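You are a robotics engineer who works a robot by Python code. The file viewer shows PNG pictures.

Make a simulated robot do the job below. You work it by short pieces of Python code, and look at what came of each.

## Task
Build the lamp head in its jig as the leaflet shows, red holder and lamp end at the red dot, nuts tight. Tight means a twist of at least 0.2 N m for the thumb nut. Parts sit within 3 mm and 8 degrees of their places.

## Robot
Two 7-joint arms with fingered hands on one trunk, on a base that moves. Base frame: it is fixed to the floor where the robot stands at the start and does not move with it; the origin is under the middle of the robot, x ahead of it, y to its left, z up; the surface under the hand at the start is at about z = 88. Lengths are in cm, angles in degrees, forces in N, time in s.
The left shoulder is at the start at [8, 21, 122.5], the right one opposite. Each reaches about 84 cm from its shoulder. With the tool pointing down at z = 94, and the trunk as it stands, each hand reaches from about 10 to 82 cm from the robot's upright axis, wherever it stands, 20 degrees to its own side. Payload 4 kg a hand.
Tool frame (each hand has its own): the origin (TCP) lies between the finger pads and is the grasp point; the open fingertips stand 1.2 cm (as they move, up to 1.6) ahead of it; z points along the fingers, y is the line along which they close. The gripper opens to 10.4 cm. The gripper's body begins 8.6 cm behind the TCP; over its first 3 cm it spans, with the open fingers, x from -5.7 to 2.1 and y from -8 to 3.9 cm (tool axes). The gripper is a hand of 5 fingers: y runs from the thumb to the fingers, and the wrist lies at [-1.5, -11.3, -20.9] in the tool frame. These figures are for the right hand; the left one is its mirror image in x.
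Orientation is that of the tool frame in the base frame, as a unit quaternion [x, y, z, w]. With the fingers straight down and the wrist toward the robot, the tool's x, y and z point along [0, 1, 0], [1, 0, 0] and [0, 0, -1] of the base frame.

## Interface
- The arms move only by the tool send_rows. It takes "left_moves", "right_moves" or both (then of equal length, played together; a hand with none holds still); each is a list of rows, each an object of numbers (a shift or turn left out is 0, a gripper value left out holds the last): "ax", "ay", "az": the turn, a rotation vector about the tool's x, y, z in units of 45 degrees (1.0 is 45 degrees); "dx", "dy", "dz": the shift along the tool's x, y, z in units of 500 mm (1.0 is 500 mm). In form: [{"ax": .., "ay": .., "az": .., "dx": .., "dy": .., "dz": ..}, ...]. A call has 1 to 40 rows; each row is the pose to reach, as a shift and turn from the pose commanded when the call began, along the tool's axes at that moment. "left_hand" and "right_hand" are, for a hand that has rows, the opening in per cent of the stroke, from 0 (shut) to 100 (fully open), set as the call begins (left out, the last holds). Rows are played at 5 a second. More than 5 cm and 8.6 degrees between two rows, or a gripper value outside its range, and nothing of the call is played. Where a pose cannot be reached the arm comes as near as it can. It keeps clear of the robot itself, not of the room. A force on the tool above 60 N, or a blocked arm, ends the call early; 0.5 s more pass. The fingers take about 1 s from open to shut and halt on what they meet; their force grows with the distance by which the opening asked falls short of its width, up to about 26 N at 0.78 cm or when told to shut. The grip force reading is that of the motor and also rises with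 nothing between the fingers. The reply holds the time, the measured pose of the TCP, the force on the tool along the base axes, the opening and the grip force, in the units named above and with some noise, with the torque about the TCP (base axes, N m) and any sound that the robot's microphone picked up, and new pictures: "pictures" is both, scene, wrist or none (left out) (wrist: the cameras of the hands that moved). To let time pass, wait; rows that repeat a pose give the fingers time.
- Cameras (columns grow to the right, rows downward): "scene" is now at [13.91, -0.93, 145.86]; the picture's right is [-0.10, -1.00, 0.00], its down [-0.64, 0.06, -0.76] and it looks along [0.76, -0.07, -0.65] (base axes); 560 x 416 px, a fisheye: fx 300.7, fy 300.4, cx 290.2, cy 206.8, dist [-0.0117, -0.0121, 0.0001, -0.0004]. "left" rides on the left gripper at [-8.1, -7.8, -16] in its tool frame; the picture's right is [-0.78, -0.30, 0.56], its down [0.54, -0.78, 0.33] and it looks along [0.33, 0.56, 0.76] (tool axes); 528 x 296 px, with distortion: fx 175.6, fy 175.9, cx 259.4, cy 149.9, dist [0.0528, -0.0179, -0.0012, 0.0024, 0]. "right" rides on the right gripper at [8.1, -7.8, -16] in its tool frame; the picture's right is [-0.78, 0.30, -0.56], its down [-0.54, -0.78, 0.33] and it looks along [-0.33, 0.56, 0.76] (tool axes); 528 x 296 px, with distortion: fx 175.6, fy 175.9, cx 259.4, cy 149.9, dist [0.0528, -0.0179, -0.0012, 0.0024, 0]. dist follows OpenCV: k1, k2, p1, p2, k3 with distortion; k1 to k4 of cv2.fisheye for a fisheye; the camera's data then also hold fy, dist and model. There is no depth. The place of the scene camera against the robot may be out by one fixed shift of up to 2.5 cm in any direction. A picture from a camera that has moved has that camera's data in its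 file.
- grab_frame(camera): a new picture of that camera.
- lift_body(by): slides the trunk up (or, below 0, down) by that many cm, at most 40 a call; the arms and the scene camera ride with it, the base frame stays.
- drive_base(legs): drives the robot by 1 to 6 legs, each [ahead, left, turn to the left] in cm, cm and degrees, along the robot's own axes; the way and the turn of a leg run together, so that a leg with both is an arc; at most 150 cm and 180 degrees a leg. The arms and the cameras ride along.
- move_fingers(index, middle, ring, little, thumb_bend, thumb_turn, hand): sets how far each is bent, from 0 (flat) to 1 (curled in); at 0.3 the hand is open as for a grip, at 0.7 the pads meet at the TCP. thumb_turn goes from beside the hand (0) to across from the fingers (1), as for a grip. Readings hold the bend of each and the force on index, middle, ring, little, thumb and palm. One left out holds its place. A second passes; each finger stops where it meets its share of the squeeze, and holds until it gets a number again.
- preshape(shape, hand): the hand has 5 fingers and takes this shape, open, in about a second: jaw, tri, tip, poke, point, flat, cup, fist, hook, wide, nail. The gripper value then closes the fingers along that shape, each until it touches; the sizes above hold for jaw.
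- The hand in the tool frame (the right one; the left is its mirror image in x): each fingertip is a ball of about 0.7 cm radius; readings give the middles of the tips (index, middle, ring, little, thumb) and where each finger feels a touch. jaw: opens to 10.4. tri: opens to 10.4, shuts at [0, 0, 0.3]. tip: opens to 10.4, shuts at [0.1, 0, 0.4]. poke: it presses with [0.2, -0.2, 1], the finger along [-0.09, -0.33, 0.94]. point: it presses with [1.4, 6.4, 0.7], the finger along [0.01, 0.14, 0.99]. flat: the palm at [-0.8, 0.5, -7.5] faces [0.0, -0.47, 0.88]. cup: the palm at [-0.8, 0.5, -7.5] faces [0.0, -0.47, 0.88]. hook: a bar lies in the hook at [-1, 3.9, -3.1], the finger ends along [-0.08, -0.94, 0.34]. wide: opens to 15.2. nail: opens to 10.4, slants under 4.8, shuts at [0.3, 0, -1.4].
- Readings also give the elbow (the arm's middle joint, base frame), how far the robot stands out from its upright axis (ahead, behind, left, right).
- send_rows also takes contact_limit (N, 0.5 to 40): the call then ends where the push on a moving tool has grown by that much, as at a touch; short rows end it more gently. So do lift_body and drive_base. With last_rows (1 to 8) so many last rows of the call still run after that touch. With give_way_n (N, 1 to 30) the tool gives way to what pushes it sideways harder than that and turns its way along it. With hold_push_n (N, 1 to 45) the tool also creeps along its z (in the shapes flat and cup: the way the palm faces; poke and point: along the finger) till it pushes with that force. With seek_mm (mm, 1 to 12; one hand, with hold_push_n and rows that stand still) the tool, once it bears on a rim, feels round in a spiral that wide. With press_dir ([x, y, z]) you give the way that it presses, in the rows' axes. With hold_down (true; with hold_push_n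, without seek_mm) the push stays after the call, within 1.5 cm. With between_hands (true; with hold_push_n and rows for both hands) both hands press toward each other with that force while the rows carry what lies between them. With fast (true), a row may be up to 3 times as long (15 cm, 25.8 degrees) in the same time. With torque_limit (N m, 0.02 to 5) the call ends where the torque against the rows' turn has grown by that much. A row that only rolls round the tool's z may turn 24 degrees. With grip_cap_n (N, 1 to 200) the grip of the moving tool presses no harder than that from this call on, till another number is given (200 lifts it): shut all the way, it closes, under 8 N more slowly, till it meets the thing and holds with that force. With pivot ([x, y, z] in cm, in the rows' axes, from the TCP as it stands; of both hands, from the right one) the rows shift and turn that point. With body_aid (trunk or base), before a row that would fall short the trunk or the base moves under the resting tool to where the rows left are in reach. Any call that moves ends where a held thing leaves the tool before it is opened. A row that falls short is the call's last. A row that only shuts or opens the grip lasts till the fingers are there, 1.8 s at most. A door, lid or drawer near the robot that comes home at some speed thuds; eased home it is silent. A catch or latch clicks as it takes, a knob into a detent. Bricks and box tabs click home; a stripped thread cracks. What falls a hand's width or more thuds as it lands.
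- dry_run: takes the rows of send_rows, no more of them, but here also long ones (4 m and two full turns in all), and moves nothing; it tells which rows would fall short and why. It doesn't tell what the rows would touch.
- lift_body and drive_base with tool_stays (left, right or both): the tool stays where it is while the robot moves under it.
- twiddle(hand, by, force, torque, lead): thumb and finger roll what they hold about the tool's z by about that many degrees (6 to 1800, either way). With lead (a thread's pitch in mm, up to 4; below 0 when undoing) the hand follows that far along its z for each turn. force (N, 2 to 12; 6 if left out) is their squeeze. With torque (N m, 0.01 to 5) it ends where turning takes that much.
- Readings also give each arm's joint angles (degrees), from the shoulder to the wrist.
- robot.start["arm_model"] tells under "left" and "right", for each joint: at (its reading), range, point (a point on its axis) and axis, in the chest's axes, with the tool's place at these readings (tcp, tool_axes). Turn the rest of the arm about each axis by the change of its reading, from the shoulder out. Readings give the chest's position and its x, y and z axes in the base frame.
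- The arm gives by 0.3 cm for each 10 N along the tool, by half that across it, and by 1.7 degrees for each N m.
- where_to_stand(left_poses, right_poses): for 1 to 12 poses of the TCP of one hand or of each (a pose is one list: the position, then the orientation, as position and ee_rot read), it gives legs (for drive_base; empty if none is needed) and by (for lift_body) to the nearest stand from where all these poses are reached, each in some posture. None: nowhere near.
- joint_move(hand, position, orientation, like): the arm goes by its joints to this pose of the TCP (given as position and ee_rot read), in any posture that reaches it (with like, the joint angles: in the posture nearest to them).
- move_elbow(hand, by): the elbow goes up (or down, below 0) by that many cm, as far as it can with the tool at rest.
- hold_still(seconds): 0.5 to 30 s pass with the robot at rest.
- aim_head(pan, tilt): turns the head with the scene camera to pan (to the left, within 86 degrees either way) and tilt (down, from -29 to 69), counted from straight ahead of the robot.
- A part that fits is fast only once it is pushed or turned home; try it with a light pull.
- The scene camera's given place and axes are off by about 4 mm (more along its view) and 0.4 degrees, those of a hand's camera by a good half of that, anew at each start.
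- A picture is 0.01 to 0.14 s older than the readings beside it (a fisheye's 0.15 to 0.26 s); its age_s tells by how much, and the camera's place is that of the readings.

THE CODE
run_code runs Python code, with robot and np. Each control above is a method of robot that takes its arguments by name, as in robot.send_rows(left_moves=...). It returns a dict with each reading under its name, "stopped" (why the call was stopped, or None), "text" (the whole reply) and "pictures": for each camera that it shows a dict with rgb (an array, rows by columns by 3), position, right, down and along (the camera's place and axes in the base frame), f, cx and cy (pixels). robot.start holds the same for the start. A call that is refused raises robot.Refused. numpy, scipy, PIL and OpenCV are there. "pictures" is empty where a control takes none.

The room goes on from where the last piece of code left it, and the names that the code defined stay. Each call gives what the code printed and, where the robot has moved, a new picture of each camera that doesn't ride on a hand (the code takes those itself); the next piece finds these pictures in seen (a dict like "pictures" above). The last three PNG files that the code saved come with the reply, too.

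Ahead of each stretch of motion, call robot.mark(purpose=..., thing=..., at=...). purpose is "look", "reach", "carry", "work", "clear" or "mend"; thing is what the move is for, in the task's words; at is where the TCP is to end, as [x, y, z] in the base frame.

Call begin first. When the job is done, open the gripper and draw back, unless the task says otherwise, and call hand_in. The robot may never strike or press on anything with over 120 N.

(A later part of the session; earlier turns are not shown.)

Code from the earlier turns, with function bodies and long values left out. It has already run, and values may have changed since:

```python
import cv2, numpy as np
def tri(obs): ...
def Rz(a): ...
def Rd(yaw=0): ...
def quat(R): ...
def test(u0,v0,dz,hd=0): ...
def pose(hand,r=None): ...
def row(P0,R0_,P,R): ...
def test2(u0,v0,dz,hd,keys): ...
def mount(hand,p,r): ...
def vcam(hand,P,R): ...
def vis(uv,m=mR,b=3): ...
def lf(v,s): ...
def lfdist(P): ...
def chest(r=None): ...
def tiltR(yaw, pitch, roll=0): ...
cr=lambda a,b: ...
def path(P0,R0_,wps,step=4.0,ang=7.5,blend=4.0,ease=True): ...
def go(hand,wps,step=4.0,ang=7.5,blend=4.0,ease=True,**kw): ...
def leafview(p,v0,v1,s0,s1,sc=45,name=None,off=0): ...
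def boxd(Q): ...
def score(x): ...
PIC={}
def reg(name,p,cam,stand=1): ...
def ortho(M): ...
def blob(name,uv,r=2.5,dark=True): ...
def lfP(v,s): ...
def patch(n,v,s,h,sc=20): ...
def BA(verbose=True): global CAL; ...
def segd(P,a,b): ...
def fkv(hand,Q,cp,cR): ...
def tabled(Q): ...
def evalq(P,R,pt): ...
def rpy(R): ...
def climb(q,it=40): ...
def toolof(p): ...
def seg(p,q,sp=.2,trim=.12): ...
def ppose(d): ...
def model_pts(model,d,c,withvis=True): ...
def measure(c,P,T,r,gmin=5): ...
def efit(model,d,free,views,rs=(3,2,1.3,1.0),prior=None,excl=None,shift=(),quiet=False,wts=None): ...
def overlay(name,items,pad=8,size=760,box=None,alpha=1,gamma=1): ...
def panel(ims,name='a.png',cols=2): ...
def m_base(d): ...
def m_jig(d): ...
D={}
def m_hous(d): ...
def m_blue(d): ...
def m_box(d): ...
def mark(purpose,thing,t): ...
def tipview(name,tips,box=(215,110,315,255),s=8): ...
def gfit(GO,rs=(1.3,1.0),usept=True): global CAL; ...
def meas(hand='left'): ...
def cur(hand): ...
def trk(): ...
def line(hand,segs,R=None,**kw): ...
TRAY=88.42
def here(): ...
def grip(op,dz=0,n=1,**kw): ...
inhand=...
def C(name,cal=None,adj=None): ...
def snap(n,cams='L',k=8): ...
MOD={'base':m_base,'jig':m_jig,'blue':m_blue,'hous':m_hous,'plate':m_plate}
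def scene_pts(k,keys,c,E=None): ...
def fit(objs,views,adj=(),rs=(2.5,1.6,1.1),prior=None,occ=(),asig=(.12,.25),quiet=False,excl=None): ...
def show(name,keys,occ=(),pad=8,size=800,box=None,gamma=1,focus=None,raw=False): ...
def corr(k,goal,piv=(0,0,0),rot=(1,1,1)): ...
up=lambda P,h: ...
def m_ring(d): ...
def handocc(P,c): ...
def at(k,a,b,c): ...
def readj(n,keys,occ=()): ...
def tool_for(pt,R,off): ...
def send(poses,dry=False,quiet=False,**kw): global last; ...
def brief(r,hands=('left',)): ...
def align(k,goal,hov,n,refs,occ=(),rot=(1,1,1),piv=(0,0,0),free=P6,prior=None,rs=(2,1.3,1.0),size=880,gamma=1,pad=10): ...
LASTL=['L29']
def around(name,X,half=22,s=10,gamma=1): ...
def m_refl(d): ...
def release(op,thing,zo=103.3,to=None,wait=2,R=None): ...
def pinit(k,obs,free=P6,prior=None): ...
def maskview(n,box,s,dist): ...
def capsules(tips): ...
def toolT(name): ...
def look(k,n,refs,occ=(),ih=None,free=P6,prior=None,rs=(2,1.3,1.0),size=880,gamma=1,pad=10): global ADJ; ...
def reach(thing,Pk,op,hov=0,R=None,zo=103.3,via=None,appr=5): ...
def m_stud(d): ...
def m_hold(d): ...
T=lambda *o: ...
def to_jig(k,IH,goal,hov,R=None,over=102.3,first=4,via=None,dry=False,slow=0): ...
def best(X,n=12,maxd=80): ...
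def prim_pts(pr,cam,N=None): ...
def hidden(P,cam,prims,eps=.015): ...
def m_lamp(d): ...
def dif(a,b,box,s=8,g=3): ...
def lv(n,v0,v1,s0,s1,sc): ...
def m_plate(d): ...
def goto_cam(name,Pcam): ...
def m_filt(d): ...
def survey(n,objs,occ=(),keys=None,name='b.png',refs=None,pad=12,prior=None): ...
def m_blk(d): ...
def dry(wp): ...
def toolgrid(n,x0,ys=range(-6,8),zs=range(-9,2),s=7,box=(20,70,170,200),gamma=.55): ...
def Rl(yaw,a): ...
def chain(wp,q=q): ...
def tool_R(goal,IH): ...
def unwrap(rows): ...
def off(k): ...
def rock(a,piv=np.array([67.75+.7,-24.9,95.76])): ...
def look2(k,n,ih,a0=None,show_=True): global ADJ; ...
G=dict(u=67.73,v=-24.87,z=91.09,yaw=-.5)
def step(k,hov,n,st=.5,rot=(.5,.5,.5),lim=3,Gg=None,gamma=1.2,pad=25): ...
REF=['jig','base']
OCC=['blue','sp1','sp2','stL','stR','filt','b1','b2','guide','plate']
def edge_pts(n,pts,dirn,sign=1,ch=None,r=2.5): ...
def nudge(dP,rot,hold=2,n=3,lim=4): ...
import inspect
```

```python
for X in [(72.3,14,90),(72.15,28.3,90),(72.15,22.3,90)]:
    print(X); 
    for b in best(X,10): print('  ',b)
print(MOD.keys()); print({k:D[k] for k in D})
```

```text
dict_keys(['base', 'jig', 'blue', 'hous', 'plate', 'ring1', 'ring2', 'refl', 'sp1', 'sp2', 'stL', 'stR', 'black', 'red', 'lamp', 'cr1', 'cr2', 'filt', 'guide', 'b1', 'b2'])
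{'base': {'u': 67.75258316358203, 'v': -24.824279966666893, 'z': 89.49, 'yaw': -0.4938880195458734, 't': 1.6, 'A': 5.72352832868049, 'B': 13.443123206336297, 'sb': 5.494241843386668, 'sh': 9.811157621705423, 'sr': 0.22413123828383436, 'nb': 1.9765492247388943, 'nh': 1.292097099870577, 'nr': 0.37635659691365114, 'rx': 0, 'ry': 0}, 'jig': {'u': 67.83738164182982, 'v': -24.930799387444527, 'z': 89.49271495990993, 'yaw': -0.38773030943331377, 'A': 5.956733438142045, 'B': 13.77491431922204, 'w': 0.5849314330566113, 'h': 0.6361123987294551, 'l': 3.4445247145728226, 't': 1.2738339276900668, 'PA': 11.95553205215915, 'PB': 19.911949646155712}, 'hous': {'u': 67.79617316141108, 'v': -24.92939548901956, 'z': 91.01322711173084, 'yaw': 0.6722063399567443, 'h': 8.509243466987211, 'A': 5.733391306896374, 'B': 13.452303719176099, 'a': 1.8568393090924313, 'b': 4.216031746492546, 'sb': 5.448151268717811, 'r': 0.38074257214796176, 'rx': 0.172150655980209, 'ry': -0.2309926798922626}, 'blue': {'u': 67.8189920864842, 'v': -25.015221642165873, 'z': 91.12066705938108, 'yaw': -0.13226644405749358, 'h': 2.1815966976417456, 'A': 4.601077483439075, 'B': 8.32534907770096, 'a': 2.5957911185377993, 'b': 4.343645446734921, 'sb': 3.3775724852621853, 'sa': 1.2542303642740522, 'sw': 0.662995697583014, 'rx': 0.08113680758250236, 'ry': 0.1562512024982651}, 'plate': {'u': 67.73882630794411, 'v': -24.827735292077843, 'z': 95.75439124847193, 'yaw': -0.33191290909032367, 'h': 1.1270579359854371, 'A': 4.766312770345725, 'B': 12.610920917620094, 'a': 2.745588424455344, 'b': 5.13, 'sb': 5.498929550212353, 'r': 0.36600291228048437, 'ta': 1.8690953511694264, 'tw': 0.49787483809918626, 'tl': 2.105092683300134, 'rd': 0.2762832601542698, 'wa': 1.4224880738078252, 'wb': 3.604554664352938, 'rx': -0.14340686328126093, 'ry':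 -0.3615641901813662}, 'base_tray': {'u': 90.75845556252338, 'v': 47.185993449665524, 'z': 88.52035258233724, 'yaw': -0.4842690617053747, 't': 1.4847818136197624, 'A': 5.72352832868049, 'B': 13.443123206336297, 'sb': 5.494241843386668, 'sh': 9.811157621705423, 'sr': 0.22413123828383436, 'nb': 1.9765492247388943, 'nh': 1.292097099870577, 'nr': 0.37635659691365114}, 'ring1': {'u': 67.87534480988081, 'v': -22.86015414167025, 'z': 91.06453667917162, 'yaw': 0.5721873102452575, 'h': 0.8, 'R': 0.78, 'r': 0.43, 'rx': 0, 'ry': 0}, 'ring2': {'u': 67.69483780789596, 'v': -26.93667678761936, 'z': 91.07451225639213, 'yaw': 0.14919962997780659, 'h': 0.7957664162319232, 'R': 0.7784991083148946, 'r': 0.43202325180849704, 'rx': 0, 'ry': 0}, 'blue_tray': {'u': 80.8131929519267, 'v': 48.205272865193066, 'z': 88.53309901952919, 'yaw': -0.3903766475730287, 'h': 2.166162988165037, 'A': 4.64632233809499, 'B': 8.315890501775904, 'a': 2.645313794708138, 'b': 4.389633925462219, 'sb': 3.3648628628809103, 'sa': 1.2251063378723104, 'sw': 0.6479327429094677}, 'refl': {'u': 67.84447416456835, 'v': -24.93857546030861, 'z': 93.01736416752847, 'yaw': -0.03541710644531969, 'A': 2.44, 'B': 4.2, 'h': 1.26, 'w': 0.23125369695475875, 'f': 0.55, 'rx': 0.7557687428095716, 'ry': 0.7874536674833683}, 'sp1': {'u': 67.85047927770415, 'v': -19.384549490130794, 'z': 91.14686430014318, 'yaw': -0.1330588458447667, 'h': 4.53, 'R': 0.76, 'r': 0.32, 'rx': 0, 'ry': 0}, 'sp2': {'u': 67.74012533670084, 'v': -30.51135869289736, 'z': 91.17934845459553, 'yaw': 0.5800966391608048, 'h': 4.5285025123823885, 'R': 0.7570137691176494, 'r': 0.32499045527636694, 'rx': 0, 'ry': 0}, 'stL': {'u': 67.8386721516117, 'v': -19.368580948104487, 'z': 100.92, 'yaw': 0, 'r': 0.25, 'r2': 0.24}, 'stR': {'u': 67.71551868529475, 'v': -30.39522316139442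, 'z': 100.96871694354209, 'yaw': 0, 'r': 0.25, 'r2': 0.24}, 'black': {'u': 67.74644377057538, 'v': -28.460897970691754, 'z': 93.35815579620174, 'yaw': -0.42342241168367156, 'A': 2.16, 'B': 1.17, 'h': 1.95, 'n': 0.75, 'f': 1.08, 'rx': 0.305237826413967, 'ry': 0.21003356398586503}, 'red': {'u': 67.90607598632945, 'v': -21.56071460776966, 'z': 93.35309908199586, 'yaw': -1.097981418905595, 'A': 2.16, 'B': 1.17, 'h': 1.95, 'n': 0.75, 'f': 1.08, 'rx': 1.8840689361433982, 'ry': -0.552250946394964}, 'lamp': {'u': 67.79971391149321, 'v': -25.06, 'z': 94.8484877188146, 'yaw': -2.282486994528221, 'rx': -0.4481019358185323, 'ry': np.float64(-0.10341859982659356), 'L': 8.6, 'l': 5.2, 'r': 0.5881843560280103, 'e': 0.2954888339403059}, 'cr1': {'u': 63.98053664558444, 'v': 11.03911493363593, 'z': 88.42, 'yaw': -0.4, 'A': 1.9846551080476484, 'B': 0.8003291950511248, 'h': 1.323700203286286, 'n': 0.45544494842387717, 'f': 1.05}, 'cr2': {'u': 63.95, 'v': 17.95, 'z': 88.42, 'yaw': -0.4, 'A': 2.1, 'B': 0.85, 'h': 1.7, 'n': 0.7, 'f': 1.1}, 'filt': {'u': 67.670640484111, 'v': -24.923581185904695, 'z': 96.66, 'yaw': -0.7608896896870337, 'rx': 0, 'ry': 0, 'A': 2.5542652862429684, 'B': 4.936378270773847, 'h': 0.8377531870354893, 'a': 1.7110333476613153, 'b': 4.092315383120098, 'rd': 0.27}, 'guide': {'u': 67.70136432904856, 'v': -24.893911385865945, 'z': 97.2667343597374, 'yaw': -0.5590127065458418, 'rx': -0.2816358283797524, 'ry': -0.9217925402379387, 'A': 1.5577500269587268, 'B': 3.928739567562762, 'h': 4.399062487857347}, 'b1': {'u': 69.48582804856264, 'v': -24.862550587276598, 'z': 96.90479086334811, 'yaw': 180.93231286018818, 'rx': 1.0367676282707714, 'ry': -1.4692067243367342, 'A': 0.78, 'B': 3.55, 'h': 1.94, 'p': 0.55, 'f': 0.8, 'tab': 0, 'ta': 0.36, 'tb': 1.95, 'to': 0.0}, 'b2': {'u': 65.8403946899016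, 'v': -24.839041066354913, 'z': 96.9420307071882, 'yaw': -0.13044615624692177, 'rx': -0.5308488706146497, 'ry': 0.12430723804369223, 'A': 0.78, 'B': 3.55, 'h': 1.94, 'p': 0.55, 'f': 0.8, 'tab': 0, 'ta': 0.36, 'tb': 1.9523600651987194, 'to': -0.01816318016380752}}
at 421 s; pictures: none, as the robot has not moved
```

```python
for X in [(72.3,14,90),(72.15,28.3,90),(72.15,22.3,90)]:
    print(X); 
    for b in best(X,10): print('  ',b)
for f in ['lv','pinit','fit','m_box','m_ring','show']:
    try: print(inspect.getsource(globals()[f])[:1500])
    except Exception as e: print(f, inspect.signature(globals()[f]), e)
print(MOD)
```

```text
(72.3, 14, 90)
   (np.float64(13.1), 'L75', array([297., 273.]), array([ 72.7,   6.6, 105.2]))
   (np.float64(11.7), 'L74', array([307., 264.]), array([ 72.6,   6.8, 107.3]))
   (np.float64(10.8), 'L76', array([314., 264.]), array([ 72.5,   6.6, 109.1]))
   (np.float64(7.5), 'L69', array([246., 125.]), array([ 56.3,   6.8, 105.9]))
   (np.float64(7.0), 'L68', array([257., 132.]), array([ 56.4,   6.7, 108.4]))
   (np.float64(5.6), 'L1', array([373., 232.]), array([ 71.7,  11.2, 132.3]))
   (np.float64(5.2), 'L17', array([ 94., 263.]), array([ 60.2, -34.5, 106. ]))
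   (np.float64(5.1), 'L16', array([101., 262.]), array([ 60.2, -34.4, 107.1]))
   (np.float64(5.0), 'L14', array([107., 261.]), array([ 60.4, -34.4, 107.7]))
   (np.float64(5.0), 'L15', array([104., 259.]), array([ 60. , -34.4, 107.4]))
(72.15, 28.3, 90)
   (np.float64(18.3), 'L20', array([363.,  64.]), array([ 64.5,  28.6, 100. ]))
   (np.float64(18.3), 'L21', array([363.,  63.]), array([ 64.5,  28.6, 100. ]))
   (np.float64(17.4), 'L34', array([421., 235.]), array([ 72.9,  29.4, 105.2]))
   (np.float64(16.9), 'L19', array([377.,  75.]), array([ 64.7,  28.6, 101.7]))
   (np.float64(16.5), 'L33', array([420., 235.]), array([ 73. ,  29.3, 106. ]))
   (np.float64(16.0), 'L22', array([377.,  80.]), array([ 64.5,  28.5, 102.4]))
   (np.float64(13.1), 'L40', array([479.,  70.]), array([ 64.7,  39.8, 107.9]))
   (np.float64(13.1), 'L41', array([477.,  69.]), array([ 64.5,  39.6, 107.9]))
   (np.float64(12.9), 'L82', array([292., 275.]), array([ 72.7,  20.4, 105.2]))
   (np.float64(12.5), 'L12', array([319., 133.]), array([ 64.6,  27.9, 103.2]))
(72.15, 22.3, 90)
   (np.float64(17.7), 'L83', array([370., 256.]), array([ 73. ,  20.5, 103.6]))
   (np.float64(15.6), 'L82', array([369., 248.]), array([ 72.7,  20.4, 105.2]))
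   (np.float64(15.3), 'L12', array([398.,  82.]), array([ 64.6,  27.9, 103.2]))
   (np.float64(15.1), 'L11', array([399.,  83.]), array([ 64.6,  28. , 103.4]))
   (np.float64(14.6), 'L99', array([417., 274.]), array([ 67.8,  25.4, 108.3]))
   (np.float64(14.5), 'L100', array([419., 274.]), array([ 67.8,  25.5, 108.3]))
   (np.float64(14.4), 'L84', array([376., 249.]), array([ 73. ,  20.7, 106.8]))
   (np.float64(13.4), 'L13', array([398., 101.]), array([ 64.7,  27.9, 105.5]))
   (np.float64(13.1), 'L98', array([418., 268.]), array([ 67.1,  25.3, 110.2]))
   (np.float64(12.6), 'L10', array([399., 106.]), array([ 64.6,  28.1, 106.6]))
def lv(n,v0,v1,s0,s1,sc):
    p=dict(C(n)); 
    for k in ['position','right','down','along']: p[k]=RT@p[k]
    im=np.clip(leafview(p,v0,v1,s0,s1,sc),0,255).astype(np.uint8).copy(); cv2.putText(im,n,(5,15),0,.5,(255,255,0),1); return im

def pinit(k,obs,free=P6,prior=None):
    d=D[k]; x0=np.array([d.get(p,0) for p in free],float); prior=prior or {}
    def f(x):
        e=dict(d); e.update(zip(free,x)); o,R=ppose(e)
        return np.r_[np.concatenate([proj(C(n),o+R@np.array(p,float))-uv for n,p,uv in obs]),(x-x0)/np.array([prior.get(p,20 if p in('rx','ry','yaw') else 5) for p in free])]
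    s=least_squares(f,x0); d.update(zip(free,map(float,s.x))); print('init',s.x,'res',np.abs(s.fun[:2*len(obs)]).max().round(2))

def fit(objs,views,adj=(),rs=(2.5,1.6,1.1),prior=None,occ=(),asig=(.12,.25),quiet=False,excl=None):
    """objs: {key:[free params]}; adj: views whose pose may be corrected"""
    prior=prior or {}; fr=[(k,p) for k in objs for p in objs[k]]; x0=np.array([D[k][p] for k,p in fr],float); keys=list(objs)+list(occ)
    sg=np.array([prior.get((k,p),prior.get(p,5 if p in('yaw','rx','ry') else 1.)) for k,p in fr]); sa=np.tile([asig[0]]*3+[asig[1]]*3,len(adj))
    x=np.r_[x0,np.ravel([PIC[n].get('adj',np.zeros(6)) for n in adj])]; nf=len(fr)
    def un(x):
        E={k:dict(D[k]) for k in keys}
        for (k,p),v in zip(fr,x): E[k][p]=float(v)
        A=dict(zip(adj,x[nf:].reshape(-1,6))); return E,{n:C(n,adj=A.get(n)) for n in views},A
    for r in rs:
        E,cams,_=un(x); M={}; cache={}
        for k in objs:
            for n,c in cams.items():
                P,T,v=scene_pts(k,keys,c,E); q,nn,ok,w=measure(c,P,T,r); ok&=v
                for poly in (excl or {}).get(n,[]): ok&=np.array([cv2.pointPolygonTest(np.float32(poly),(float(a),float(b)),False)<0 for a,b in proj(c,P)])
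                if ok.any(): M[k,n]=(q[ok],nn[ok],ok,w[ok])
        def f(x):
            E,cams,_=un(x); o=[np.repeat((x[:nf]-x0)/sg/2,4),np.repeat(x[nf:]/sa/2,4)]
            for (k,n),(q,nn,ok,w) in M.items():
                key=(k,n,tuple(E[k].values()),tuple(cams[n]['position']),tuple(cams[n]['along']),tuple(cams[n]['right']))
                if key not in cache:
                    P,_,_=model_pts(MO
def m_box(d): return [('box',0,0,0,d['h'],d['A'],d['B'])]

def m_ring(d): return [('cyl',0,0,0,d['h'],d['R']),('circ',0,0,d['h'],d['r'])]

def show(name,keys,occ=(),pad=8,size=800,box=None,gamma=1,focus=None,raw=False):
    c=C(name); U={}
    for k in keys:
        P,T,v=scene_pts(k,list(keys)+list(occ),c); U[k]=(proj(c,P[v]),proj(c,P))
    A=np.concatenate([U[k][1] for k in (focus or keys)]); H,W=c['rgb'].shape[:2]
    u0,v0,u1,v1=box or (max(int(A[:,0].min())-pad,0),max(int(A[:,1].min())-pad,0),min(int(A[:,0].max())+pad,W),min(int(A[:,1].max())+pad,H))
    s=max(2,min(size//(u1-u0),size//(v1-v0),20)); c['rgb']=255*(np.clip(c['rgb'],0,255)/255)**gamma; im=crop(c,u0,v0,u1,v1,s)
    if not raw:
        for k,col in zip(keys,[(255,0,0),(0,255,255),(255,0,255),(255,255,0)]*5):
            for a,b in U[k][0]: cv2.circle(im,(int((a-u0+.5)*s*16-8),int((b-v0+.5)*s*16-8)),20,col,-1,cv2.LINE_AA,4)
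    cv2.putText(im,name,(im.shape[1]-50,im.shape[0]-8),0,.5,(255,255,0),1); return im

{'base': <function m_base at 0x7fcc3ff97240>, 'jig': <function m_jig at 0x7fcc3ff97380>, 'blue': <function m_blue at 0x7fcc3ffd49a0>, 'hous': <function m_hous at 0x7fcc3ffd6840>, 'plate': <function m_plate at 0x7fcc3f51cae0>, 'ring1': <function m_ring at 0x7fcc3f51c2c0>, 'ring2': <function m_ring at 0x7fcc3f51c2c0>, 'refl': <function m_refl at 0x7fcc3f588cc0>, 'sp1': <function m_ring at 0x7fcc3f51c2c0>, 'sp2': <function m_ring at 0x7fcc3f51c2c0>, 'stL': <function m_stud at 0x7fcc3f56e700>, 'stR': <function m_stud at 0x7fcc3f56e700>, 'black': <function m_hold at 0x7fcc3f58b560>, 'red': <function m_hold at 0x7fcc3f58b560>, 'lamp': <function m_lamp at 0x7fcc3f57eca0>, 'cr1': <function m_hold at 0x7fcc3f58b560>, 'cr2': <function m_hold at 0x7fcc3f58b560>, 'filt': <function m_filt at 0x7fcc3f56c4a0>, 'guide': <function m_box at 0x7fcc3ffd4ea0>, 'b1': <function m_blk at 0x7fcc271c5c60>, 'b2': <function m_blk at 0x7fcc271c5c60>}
at 421 s; pictures: none, as the robot has not moved
```

```python
panel([around(n,(72.3,14,89.6),half=45,s=6,gamma=.8) for n in ['L75','L74','L76','L69','L68','L1']],'a.png',cols=3)
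panel([around(n,(72.15,28.3,89.6),half=36,s=8) for n in ['L20','L34','L19','L40','L82','L12']],'b.png',cols=3)
panel([around(n,(72.15,22.3,89.6),half=36,s=8) for n in ['L83','L82','L12','L99','L84','L10']],'c.png',cols=3)
```

```text
at 421 s; pictures: a.png, b.png, c.png
```

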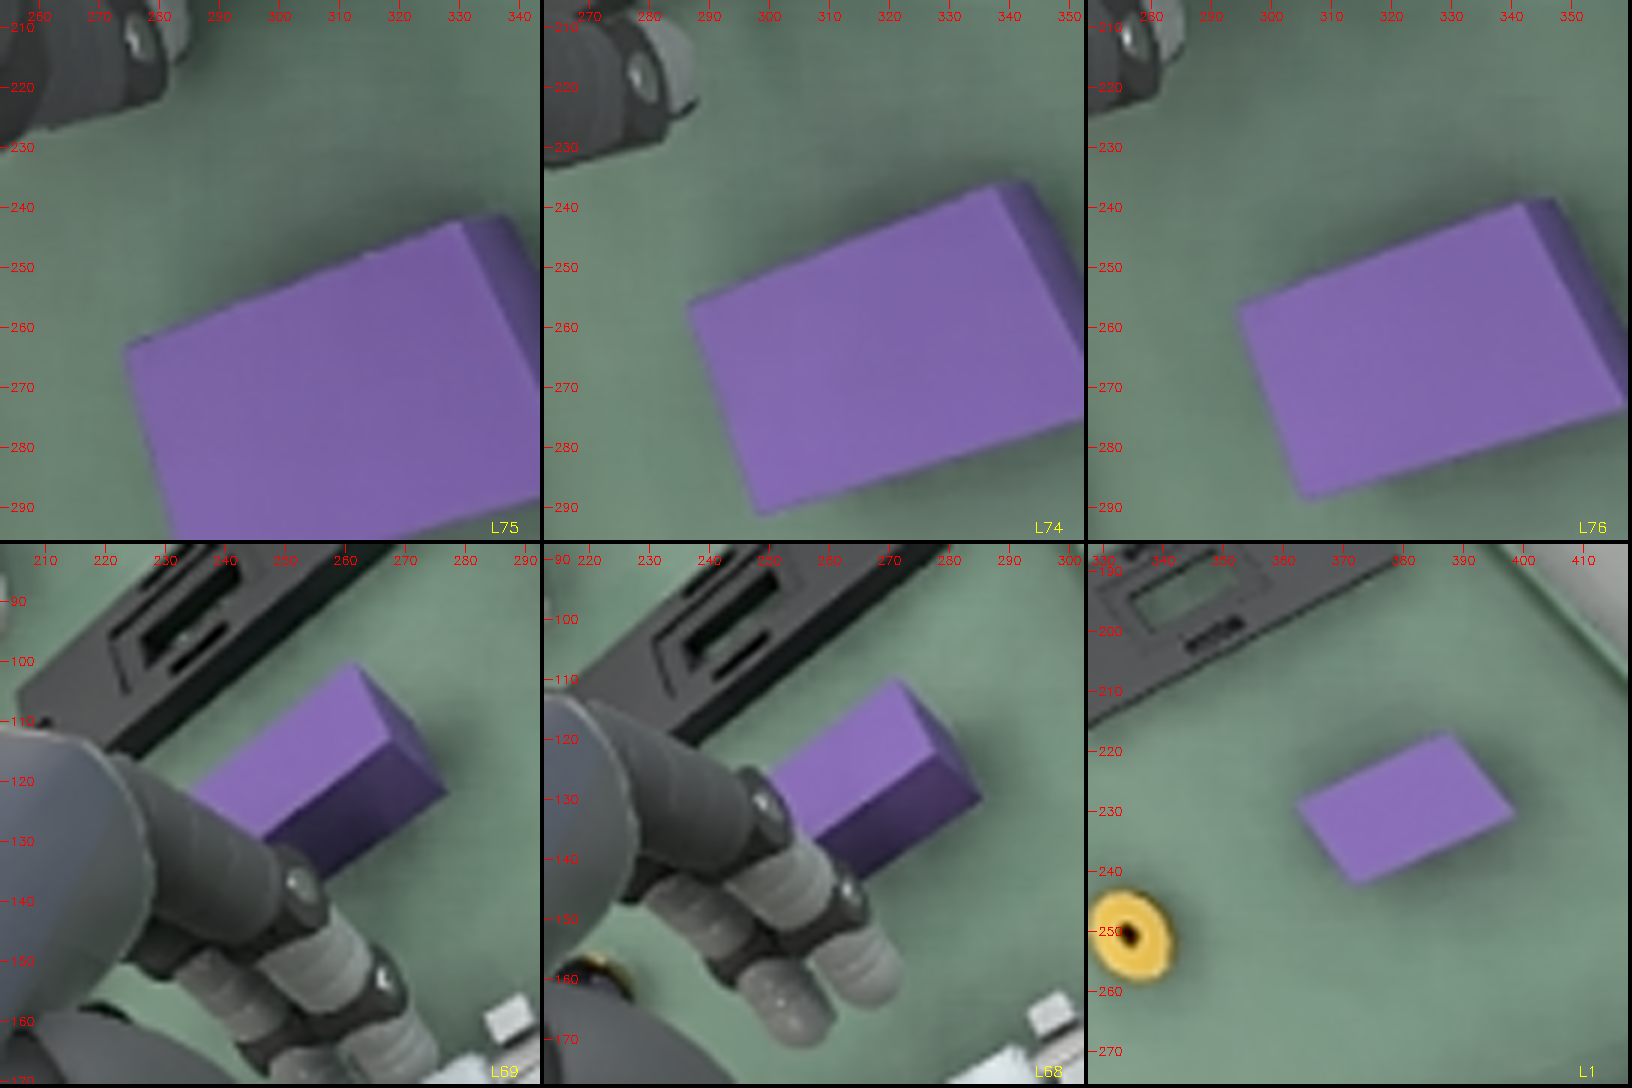

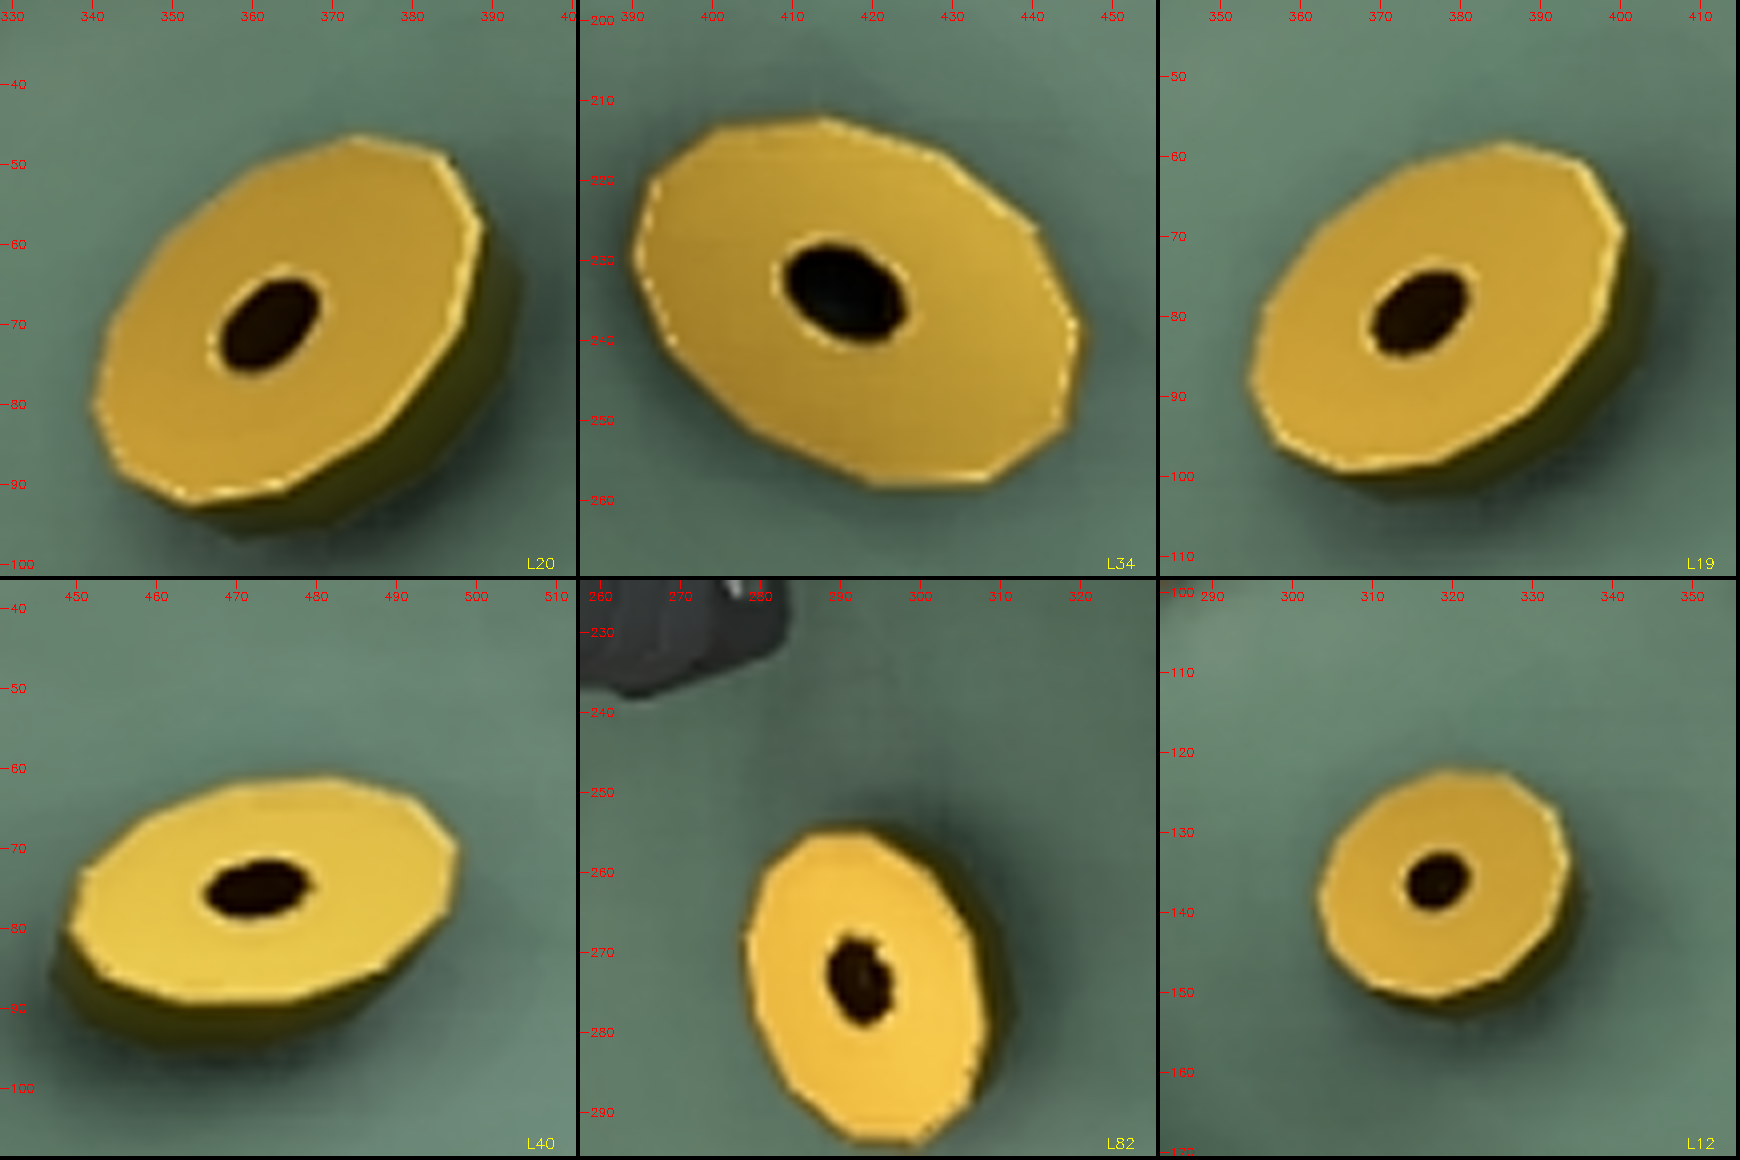

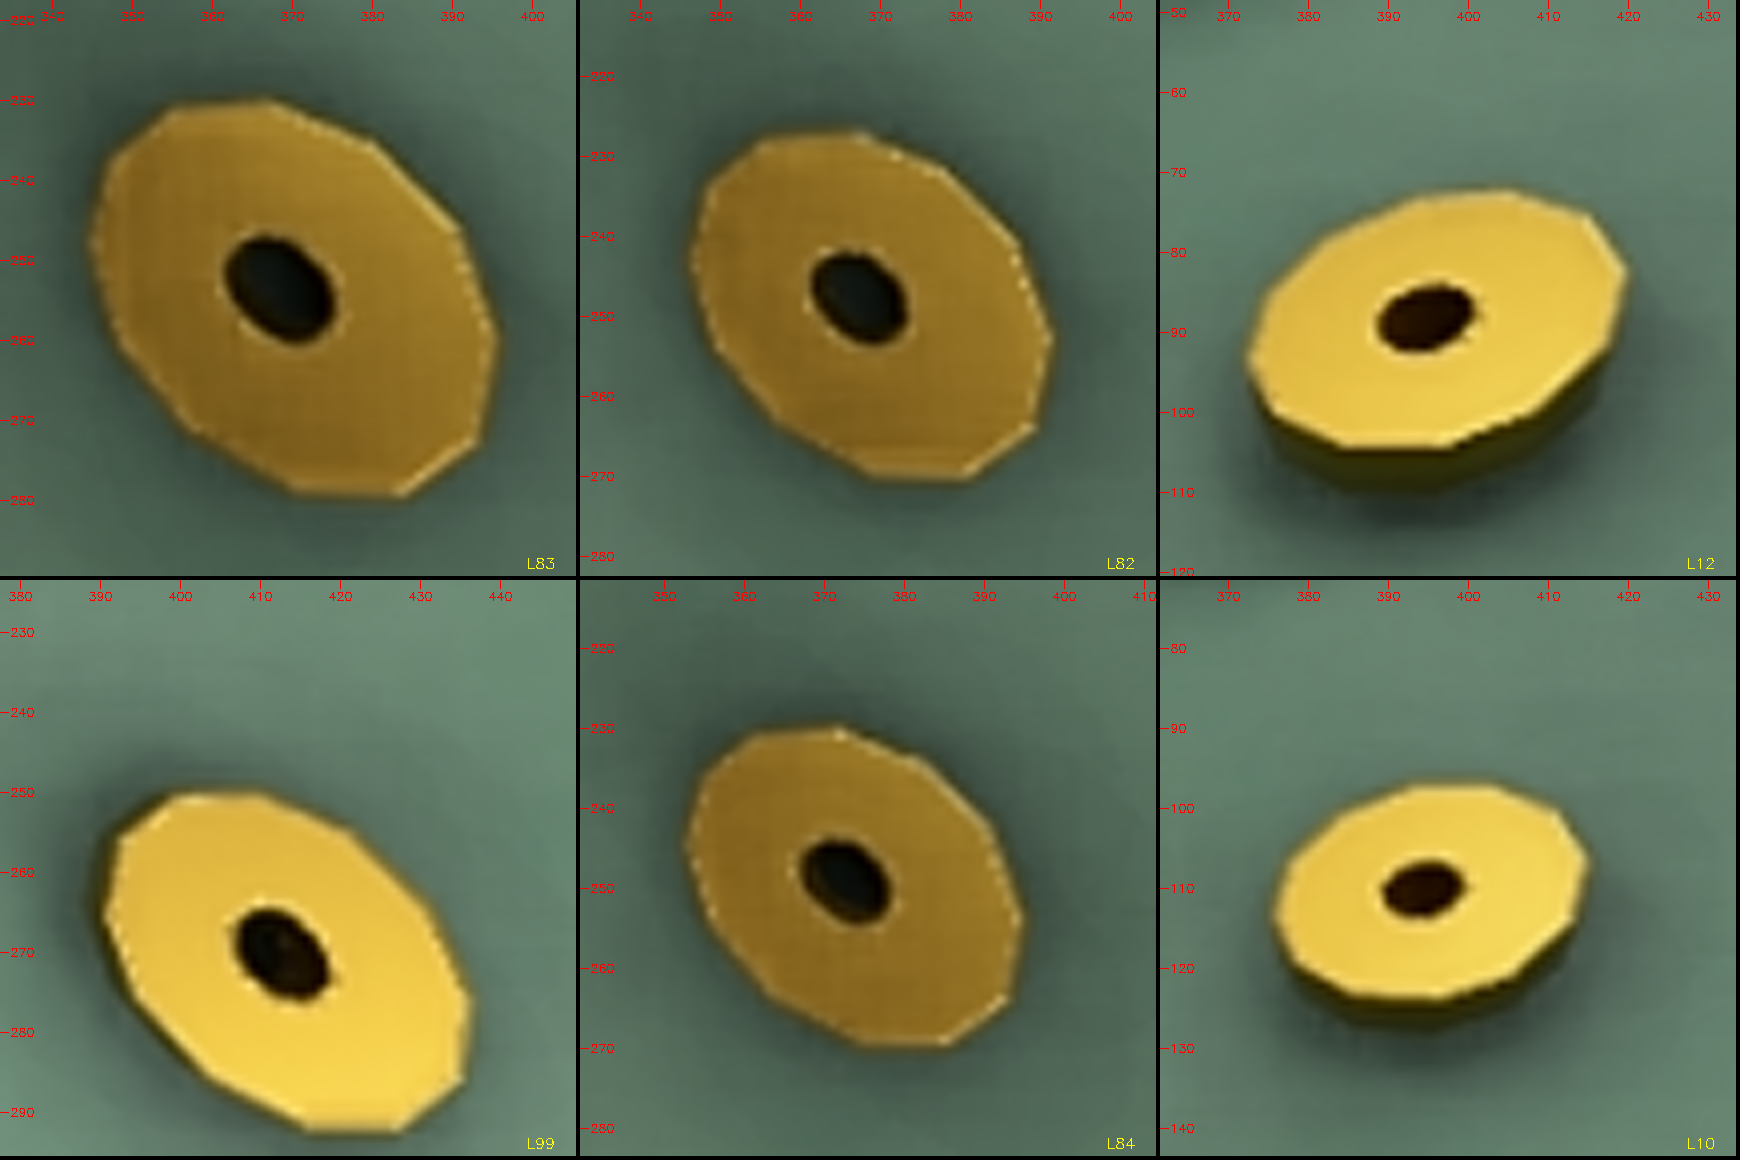

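```python
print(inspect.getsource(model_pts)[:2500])
MOD['cap']=m_box; MOD['n1']=m_ring; MOD['n2']=m_ring
D['cap']=dict(u=72.3,v=14,z=TRAY,yaw=-.4,rx=0,ry=0,A=3.0,B=5.2,h=2.5)
D['n1']=dict(u=72.0,v=22.3,z=TRAY,yaw=0,rx=0,ry=0,h=1.0,R=1.3,r=.33)
D['n2']=dict(u=72.0,v=28.3,z=TRAY,yaw=0,rx=0,ry=0,h=1.0,R=1.3,r=.33)
for n in ['L83','L82','L12','L99','L84','L10','L20','L34','L19','L40','L75','L74','L76','L69','L68','L1']: print(n,PIC[n].get('adj'))
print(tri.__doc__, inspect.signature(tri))
```

```text
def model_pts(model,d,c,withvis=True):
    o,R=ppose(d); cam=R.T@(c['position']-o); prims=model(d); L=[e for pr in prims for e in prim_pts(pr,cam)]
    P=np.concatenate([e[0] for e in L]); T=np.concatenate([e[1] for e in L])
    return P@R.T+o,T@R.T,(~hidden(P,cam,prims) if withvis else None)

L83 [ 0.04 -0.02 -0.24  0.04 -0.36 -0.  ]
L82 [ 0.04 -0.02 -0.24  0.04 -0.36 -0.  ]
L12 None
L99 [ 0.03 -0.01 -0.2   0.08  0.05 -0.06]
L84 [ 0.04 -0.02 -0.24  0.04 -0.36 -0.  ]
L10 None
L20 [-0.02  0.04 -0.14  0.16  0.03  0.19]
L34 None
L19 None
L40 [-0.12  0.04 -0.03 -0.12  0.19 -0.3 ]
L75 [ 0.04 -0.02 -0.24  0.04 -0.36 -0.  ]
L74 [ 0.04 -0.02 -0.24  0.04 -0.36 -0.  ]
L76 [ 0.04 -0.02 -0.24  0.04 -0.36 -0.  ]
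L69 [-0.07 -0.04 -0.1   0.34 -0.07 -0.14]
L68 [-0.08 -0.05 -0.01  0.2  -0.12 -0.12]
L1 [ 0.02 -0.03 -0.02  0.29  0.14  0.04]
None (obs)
at 421 s; pictures: none, as the robot has not moved
```

```python
a0=np.array([-.03,0,-.18,0,0,0])
for n in ['L12','L10','L34','L19']: PIC[n]['adj']=a0.copy()
pinit('n1',[('L83',(0,0,1),(368,253.5)),('L12',(0,0,1),(394.5,88)),('L99',(0,0,1),(412.5,270))],free=['u','v','z'])
pinit('n2',[('L20',(0,0,1),(362,70)),('L34',(0,0,1),(416.5,234)),('L82',(0,0,1),(292,273.5))],free=['u','v','z'])
for k in ('n1','n2'): D[k]['h']=D[k]['z']+1-TRAY; D[k]['z']=TRAY
V1=['L83','L82','L12','L99','L84','L10']; V2=['L20','L34','L19','L40','L82','L12']
fit({'n1':['u','v','h','R','r']},V1,adj=V1,rs=(3,2,1.3)); fit({'n2':['u','v','h','R','r']},V2,adj=V2,rs=(3,2,1.3))
d=D['cap']; a,b,h=d['A']/2,d['B']/2,d['h']
pinit('cap',[('L74',(a,b,h),(286.5,256)),('L74',(-a,b,h),(298.5,291)),('L74',(a,-b,h),(337,235.5)),('L69',(a,-b,h),(261,100)),('L69',(-a,-b,h),(267,112)),('L69',(-a,-b,0),(277,121.5))],free=['u','v','yaw'])
V3=['L75','L74','L76','L69','L68','L1']
fit({'cap':['u','v','yaw','A','B','h']},V3,rs=(5,3.5,2.5)); fit({'cap':['u','v','yaw','A','B','h']},V3,adj=V3,rs=(2,1.3))
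panel([show(n,['cap'],size=600,pad=10) for n in V3],'a.png',cols=3)
panel([show(n,['n1'],size=450) for n in V1[:4]]+[show(n,['n2'],size=450) for n in V2[:4]],'b.png',cols=4)
```

```text
init [72.22 22.43 88.43] res 0.93
init [72.15 28.47 88.66] res 1.29
n1 u=72.25(0.06) v=22.51(0.06) h=0.92(0.04) R=1.26(0.01) r=0.34(0.00) {'L83': 63, 'L82': 56, 'L12': 82, 'L99': 75, 'L84': 64, 'L10': 84}
 adj {'L83': array([-0.06,  0.05, -0.  , -0.1 ,  0.09,  0.03]), 'L82': array([-0.01,  0.03,  0.05, -0.  , -0.01,  0.01]), 'L12': array([-0.04,  0.02, -0.01, -0.07, -0.04,  0.05]), 'L99': array([ 0.11,  0.04, -0.03,  0.07,  0.13, -0.08]), 'L84': array([ 0.06, -0.04,  0.02, -0.02,  0.15, -0.05]), 'L10': array([-0.01,  0.03, -0.11, -0.02,  0.03,  0.05])}
 res 0.13
n2 u=72.30(0.06) v=28.51(0.06) h=0.91(0.03) R=1.26(0.01) r=0.34(0.00) {'L20': 82, 'L34': 51, 'L19': 82, 'L40': 84, 'L82': 78, 'L12': 84}
 adj {'L20': array([ 0.1 , -0.01, -0.02, -0.02,  0.14,  0.06]), 'L34': array([ 0.  ,  0.01,  0.13,  0.03, -0.06,  0.  ]), 'L19': array([ 0.07,  0.05, -0.02, -0.08,  0.13,  0.09]), 'L40': array([-0.07,  0.03,  0.01, -0.04, -0.11,  0.02]), 'L82': array([-0.  , -0.07, -0.06,  0.04,  0.02, -0.02]), 'L12': array([-0.01,  0.01,  0.05, -0.03,  0.02, -0.  ])}
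 res 0.13
init [72.07 12.87 -1.52] res 4.73
cap u=72.09(0.00) v=12.83(0.01) yaw=-0.17(0.15) A=2.45(0.01) B=4.82(0.01) h=2.46(0.01) {'L75': 70, 'L74': 83, 'L76': 81, 'L69': 74, 'L68': 70, 'L1': 57}
 res 0.15
cap u=72.08(0.07) v=12.88(0.07) yaw=-0.22(0.20) A=2.44(0.01) B=4.82(0.02) h=2.40(0.03) {'L75': 71, 'L74': 83, 'L76': 81, 'L69': 72, 'L68': 69, 'L1': 56}
 adj {'L75': array([-0.  ,  0.06, -0.09, -0.04,  0.01,  0.18]), 'L74': array([-0.04,  0.01, -0.07, -0.08, -0.05,  0.08]), 'L76': array([-0.02,  0.01, -0.1 , -0.15, -0.1 , -0.  ]), 'L69': array([-0.04, -0.11, -0.01,  0.12, -0.05, -0.01]), 'L68': array([-0.07, -0.07,  0.04,  0.1 , -0.08, -0.04]), 'L1': array([ 0.05, -0.01,  0.03,  0.03,  0.07, -0.09])}
 res 0.07
at 421 s; pictures: a.png, b.png
```

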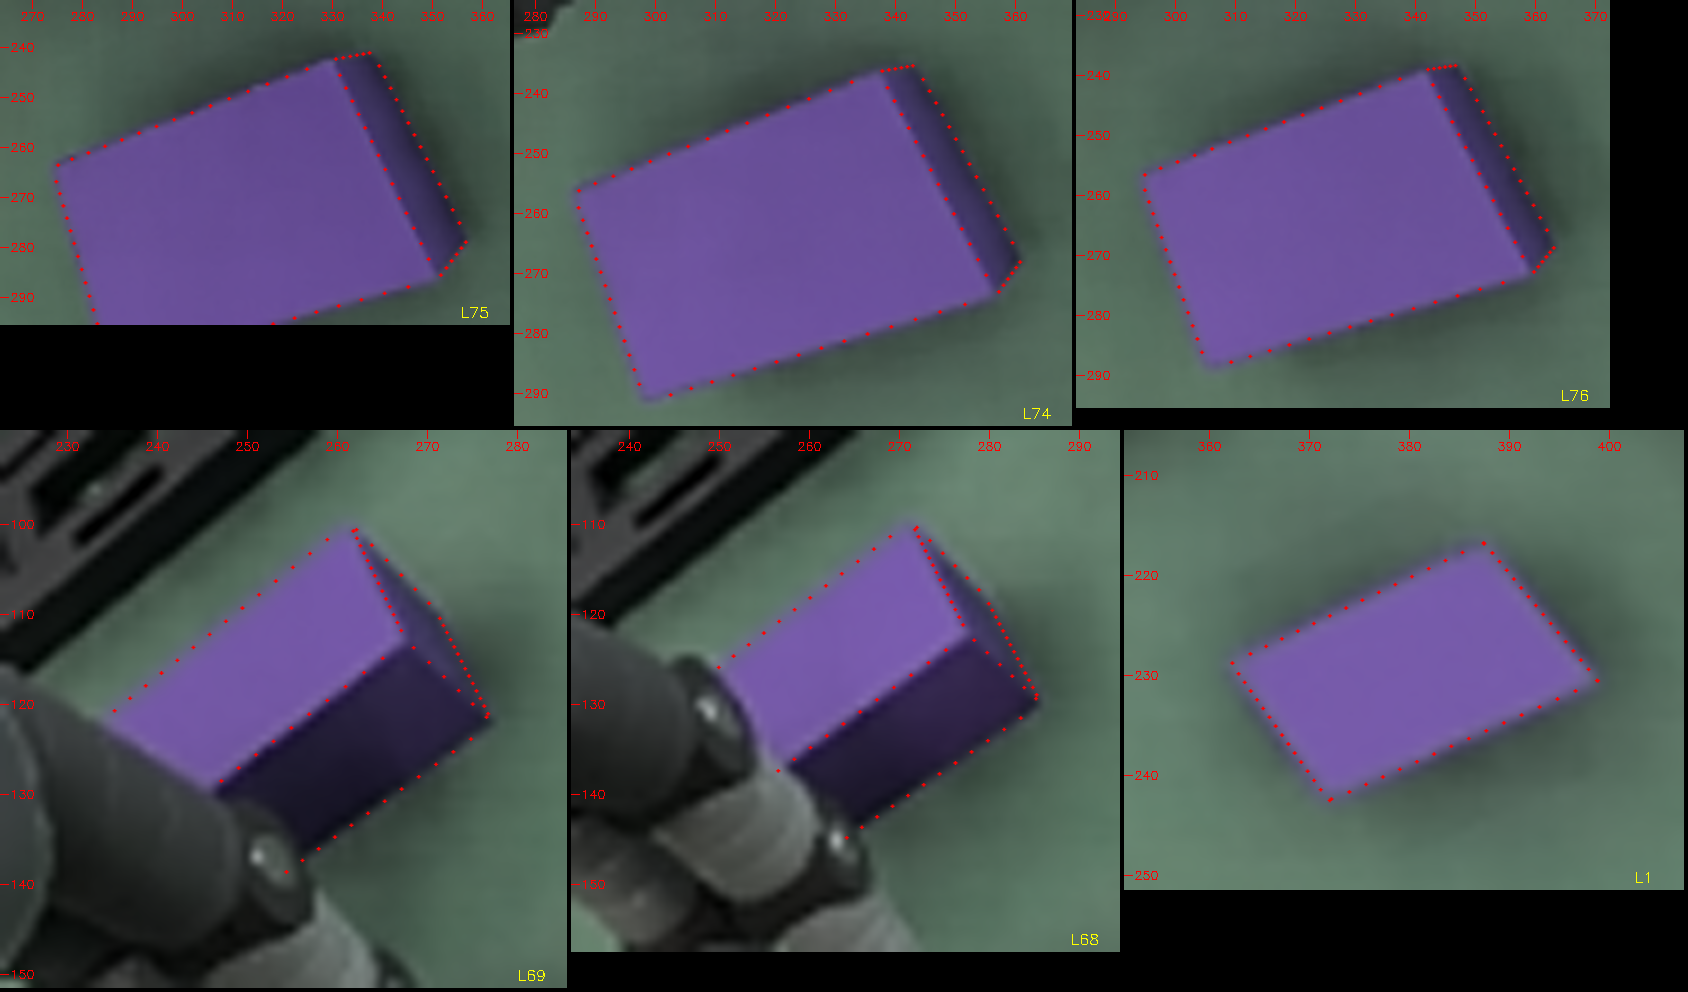

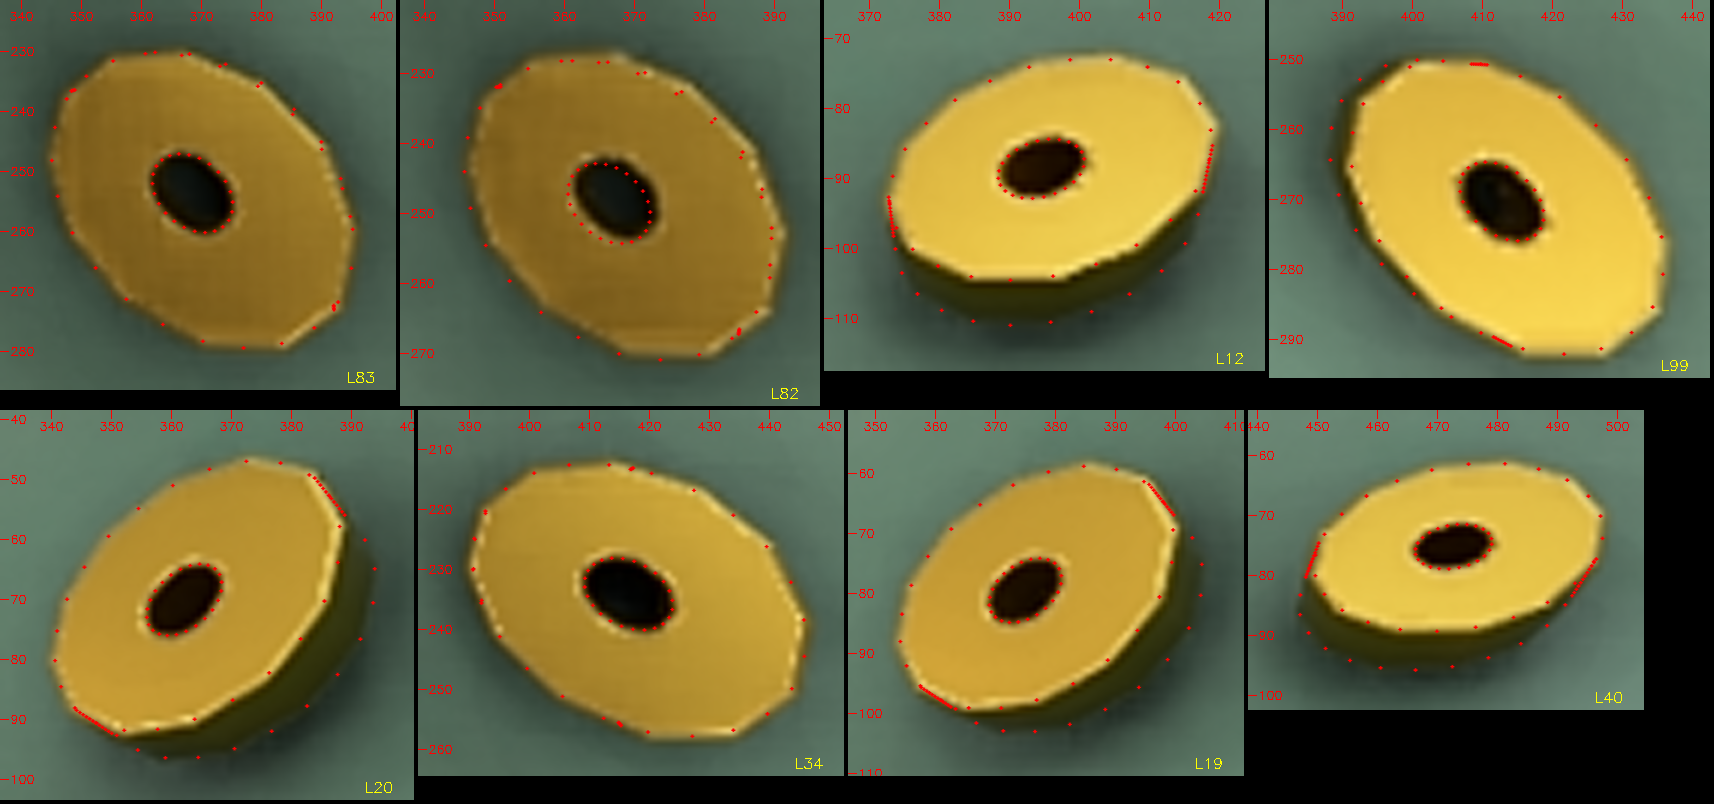

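```python
for b in best((83.5,-17,90),14): print(b)
```

```text
(np.float64(5.9), 'L118', array([285., 270.]), array([ 50.8, -17. , 107.6]))
(np.float64(5.8), 'L17', array([193., 130.]), array([ 60.2, -34.5, 106. ]))
(np.float64(5.8), 'L115', array([288., 267.]), array([ 50.7, -16.8, 108.3]))
(np.float64(5.8), 'L116', array([289., 268.]), array([ 50.8, -17. , 108.4]))
(np.float64(5.8), 'L117', array([288., 269.]), array([ 50.8, -17. , 108. ]))
(np.float64(5.7), 'L1', array([500.,  81.]), array([ 71.7,  11.2, 132.2]))
(np.float64(5.6), 'L16', array([198., 132.]), array([ 60.2, -34.4, 107.1]))
(np.float64(5.6), 'L23', array([236., 120.]), array([ 60.6, -36.1, 102.8]))
(np.float64(5.6), 'L25', array([229., 119.]), array([ 60.4, -36.3, 101.5]))
(np.float64(5.6), 'L114', array([292., 266.]), array([ 50.3, -17. , 109.3]))
(np.float64(5.5), 'L8', array([200., 131.]), array([ 60. , -35.7, 105.9]))
(np.float64(5.5), 'L14', array([202., 134.]), array([ 60.4, -34.4, 107.7]))
(np.float64(5.5), 'L15', array([201., 132.]), array([ 60. , -34.4, 107.4]))
(np.float64(5.5), 'L24', array([235., 120.]), array([ 60.2, -36.4, 102.7]))
at 421 s; pictures: none, as the robot has not moved
```

```python
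panel([lv(n,-4,-25,0,11,42) for n in ['L17','L23','L8','L25','R134','L134']],'a.png',cols=2)
```

```text
at 421 s; pictures: a.png
```

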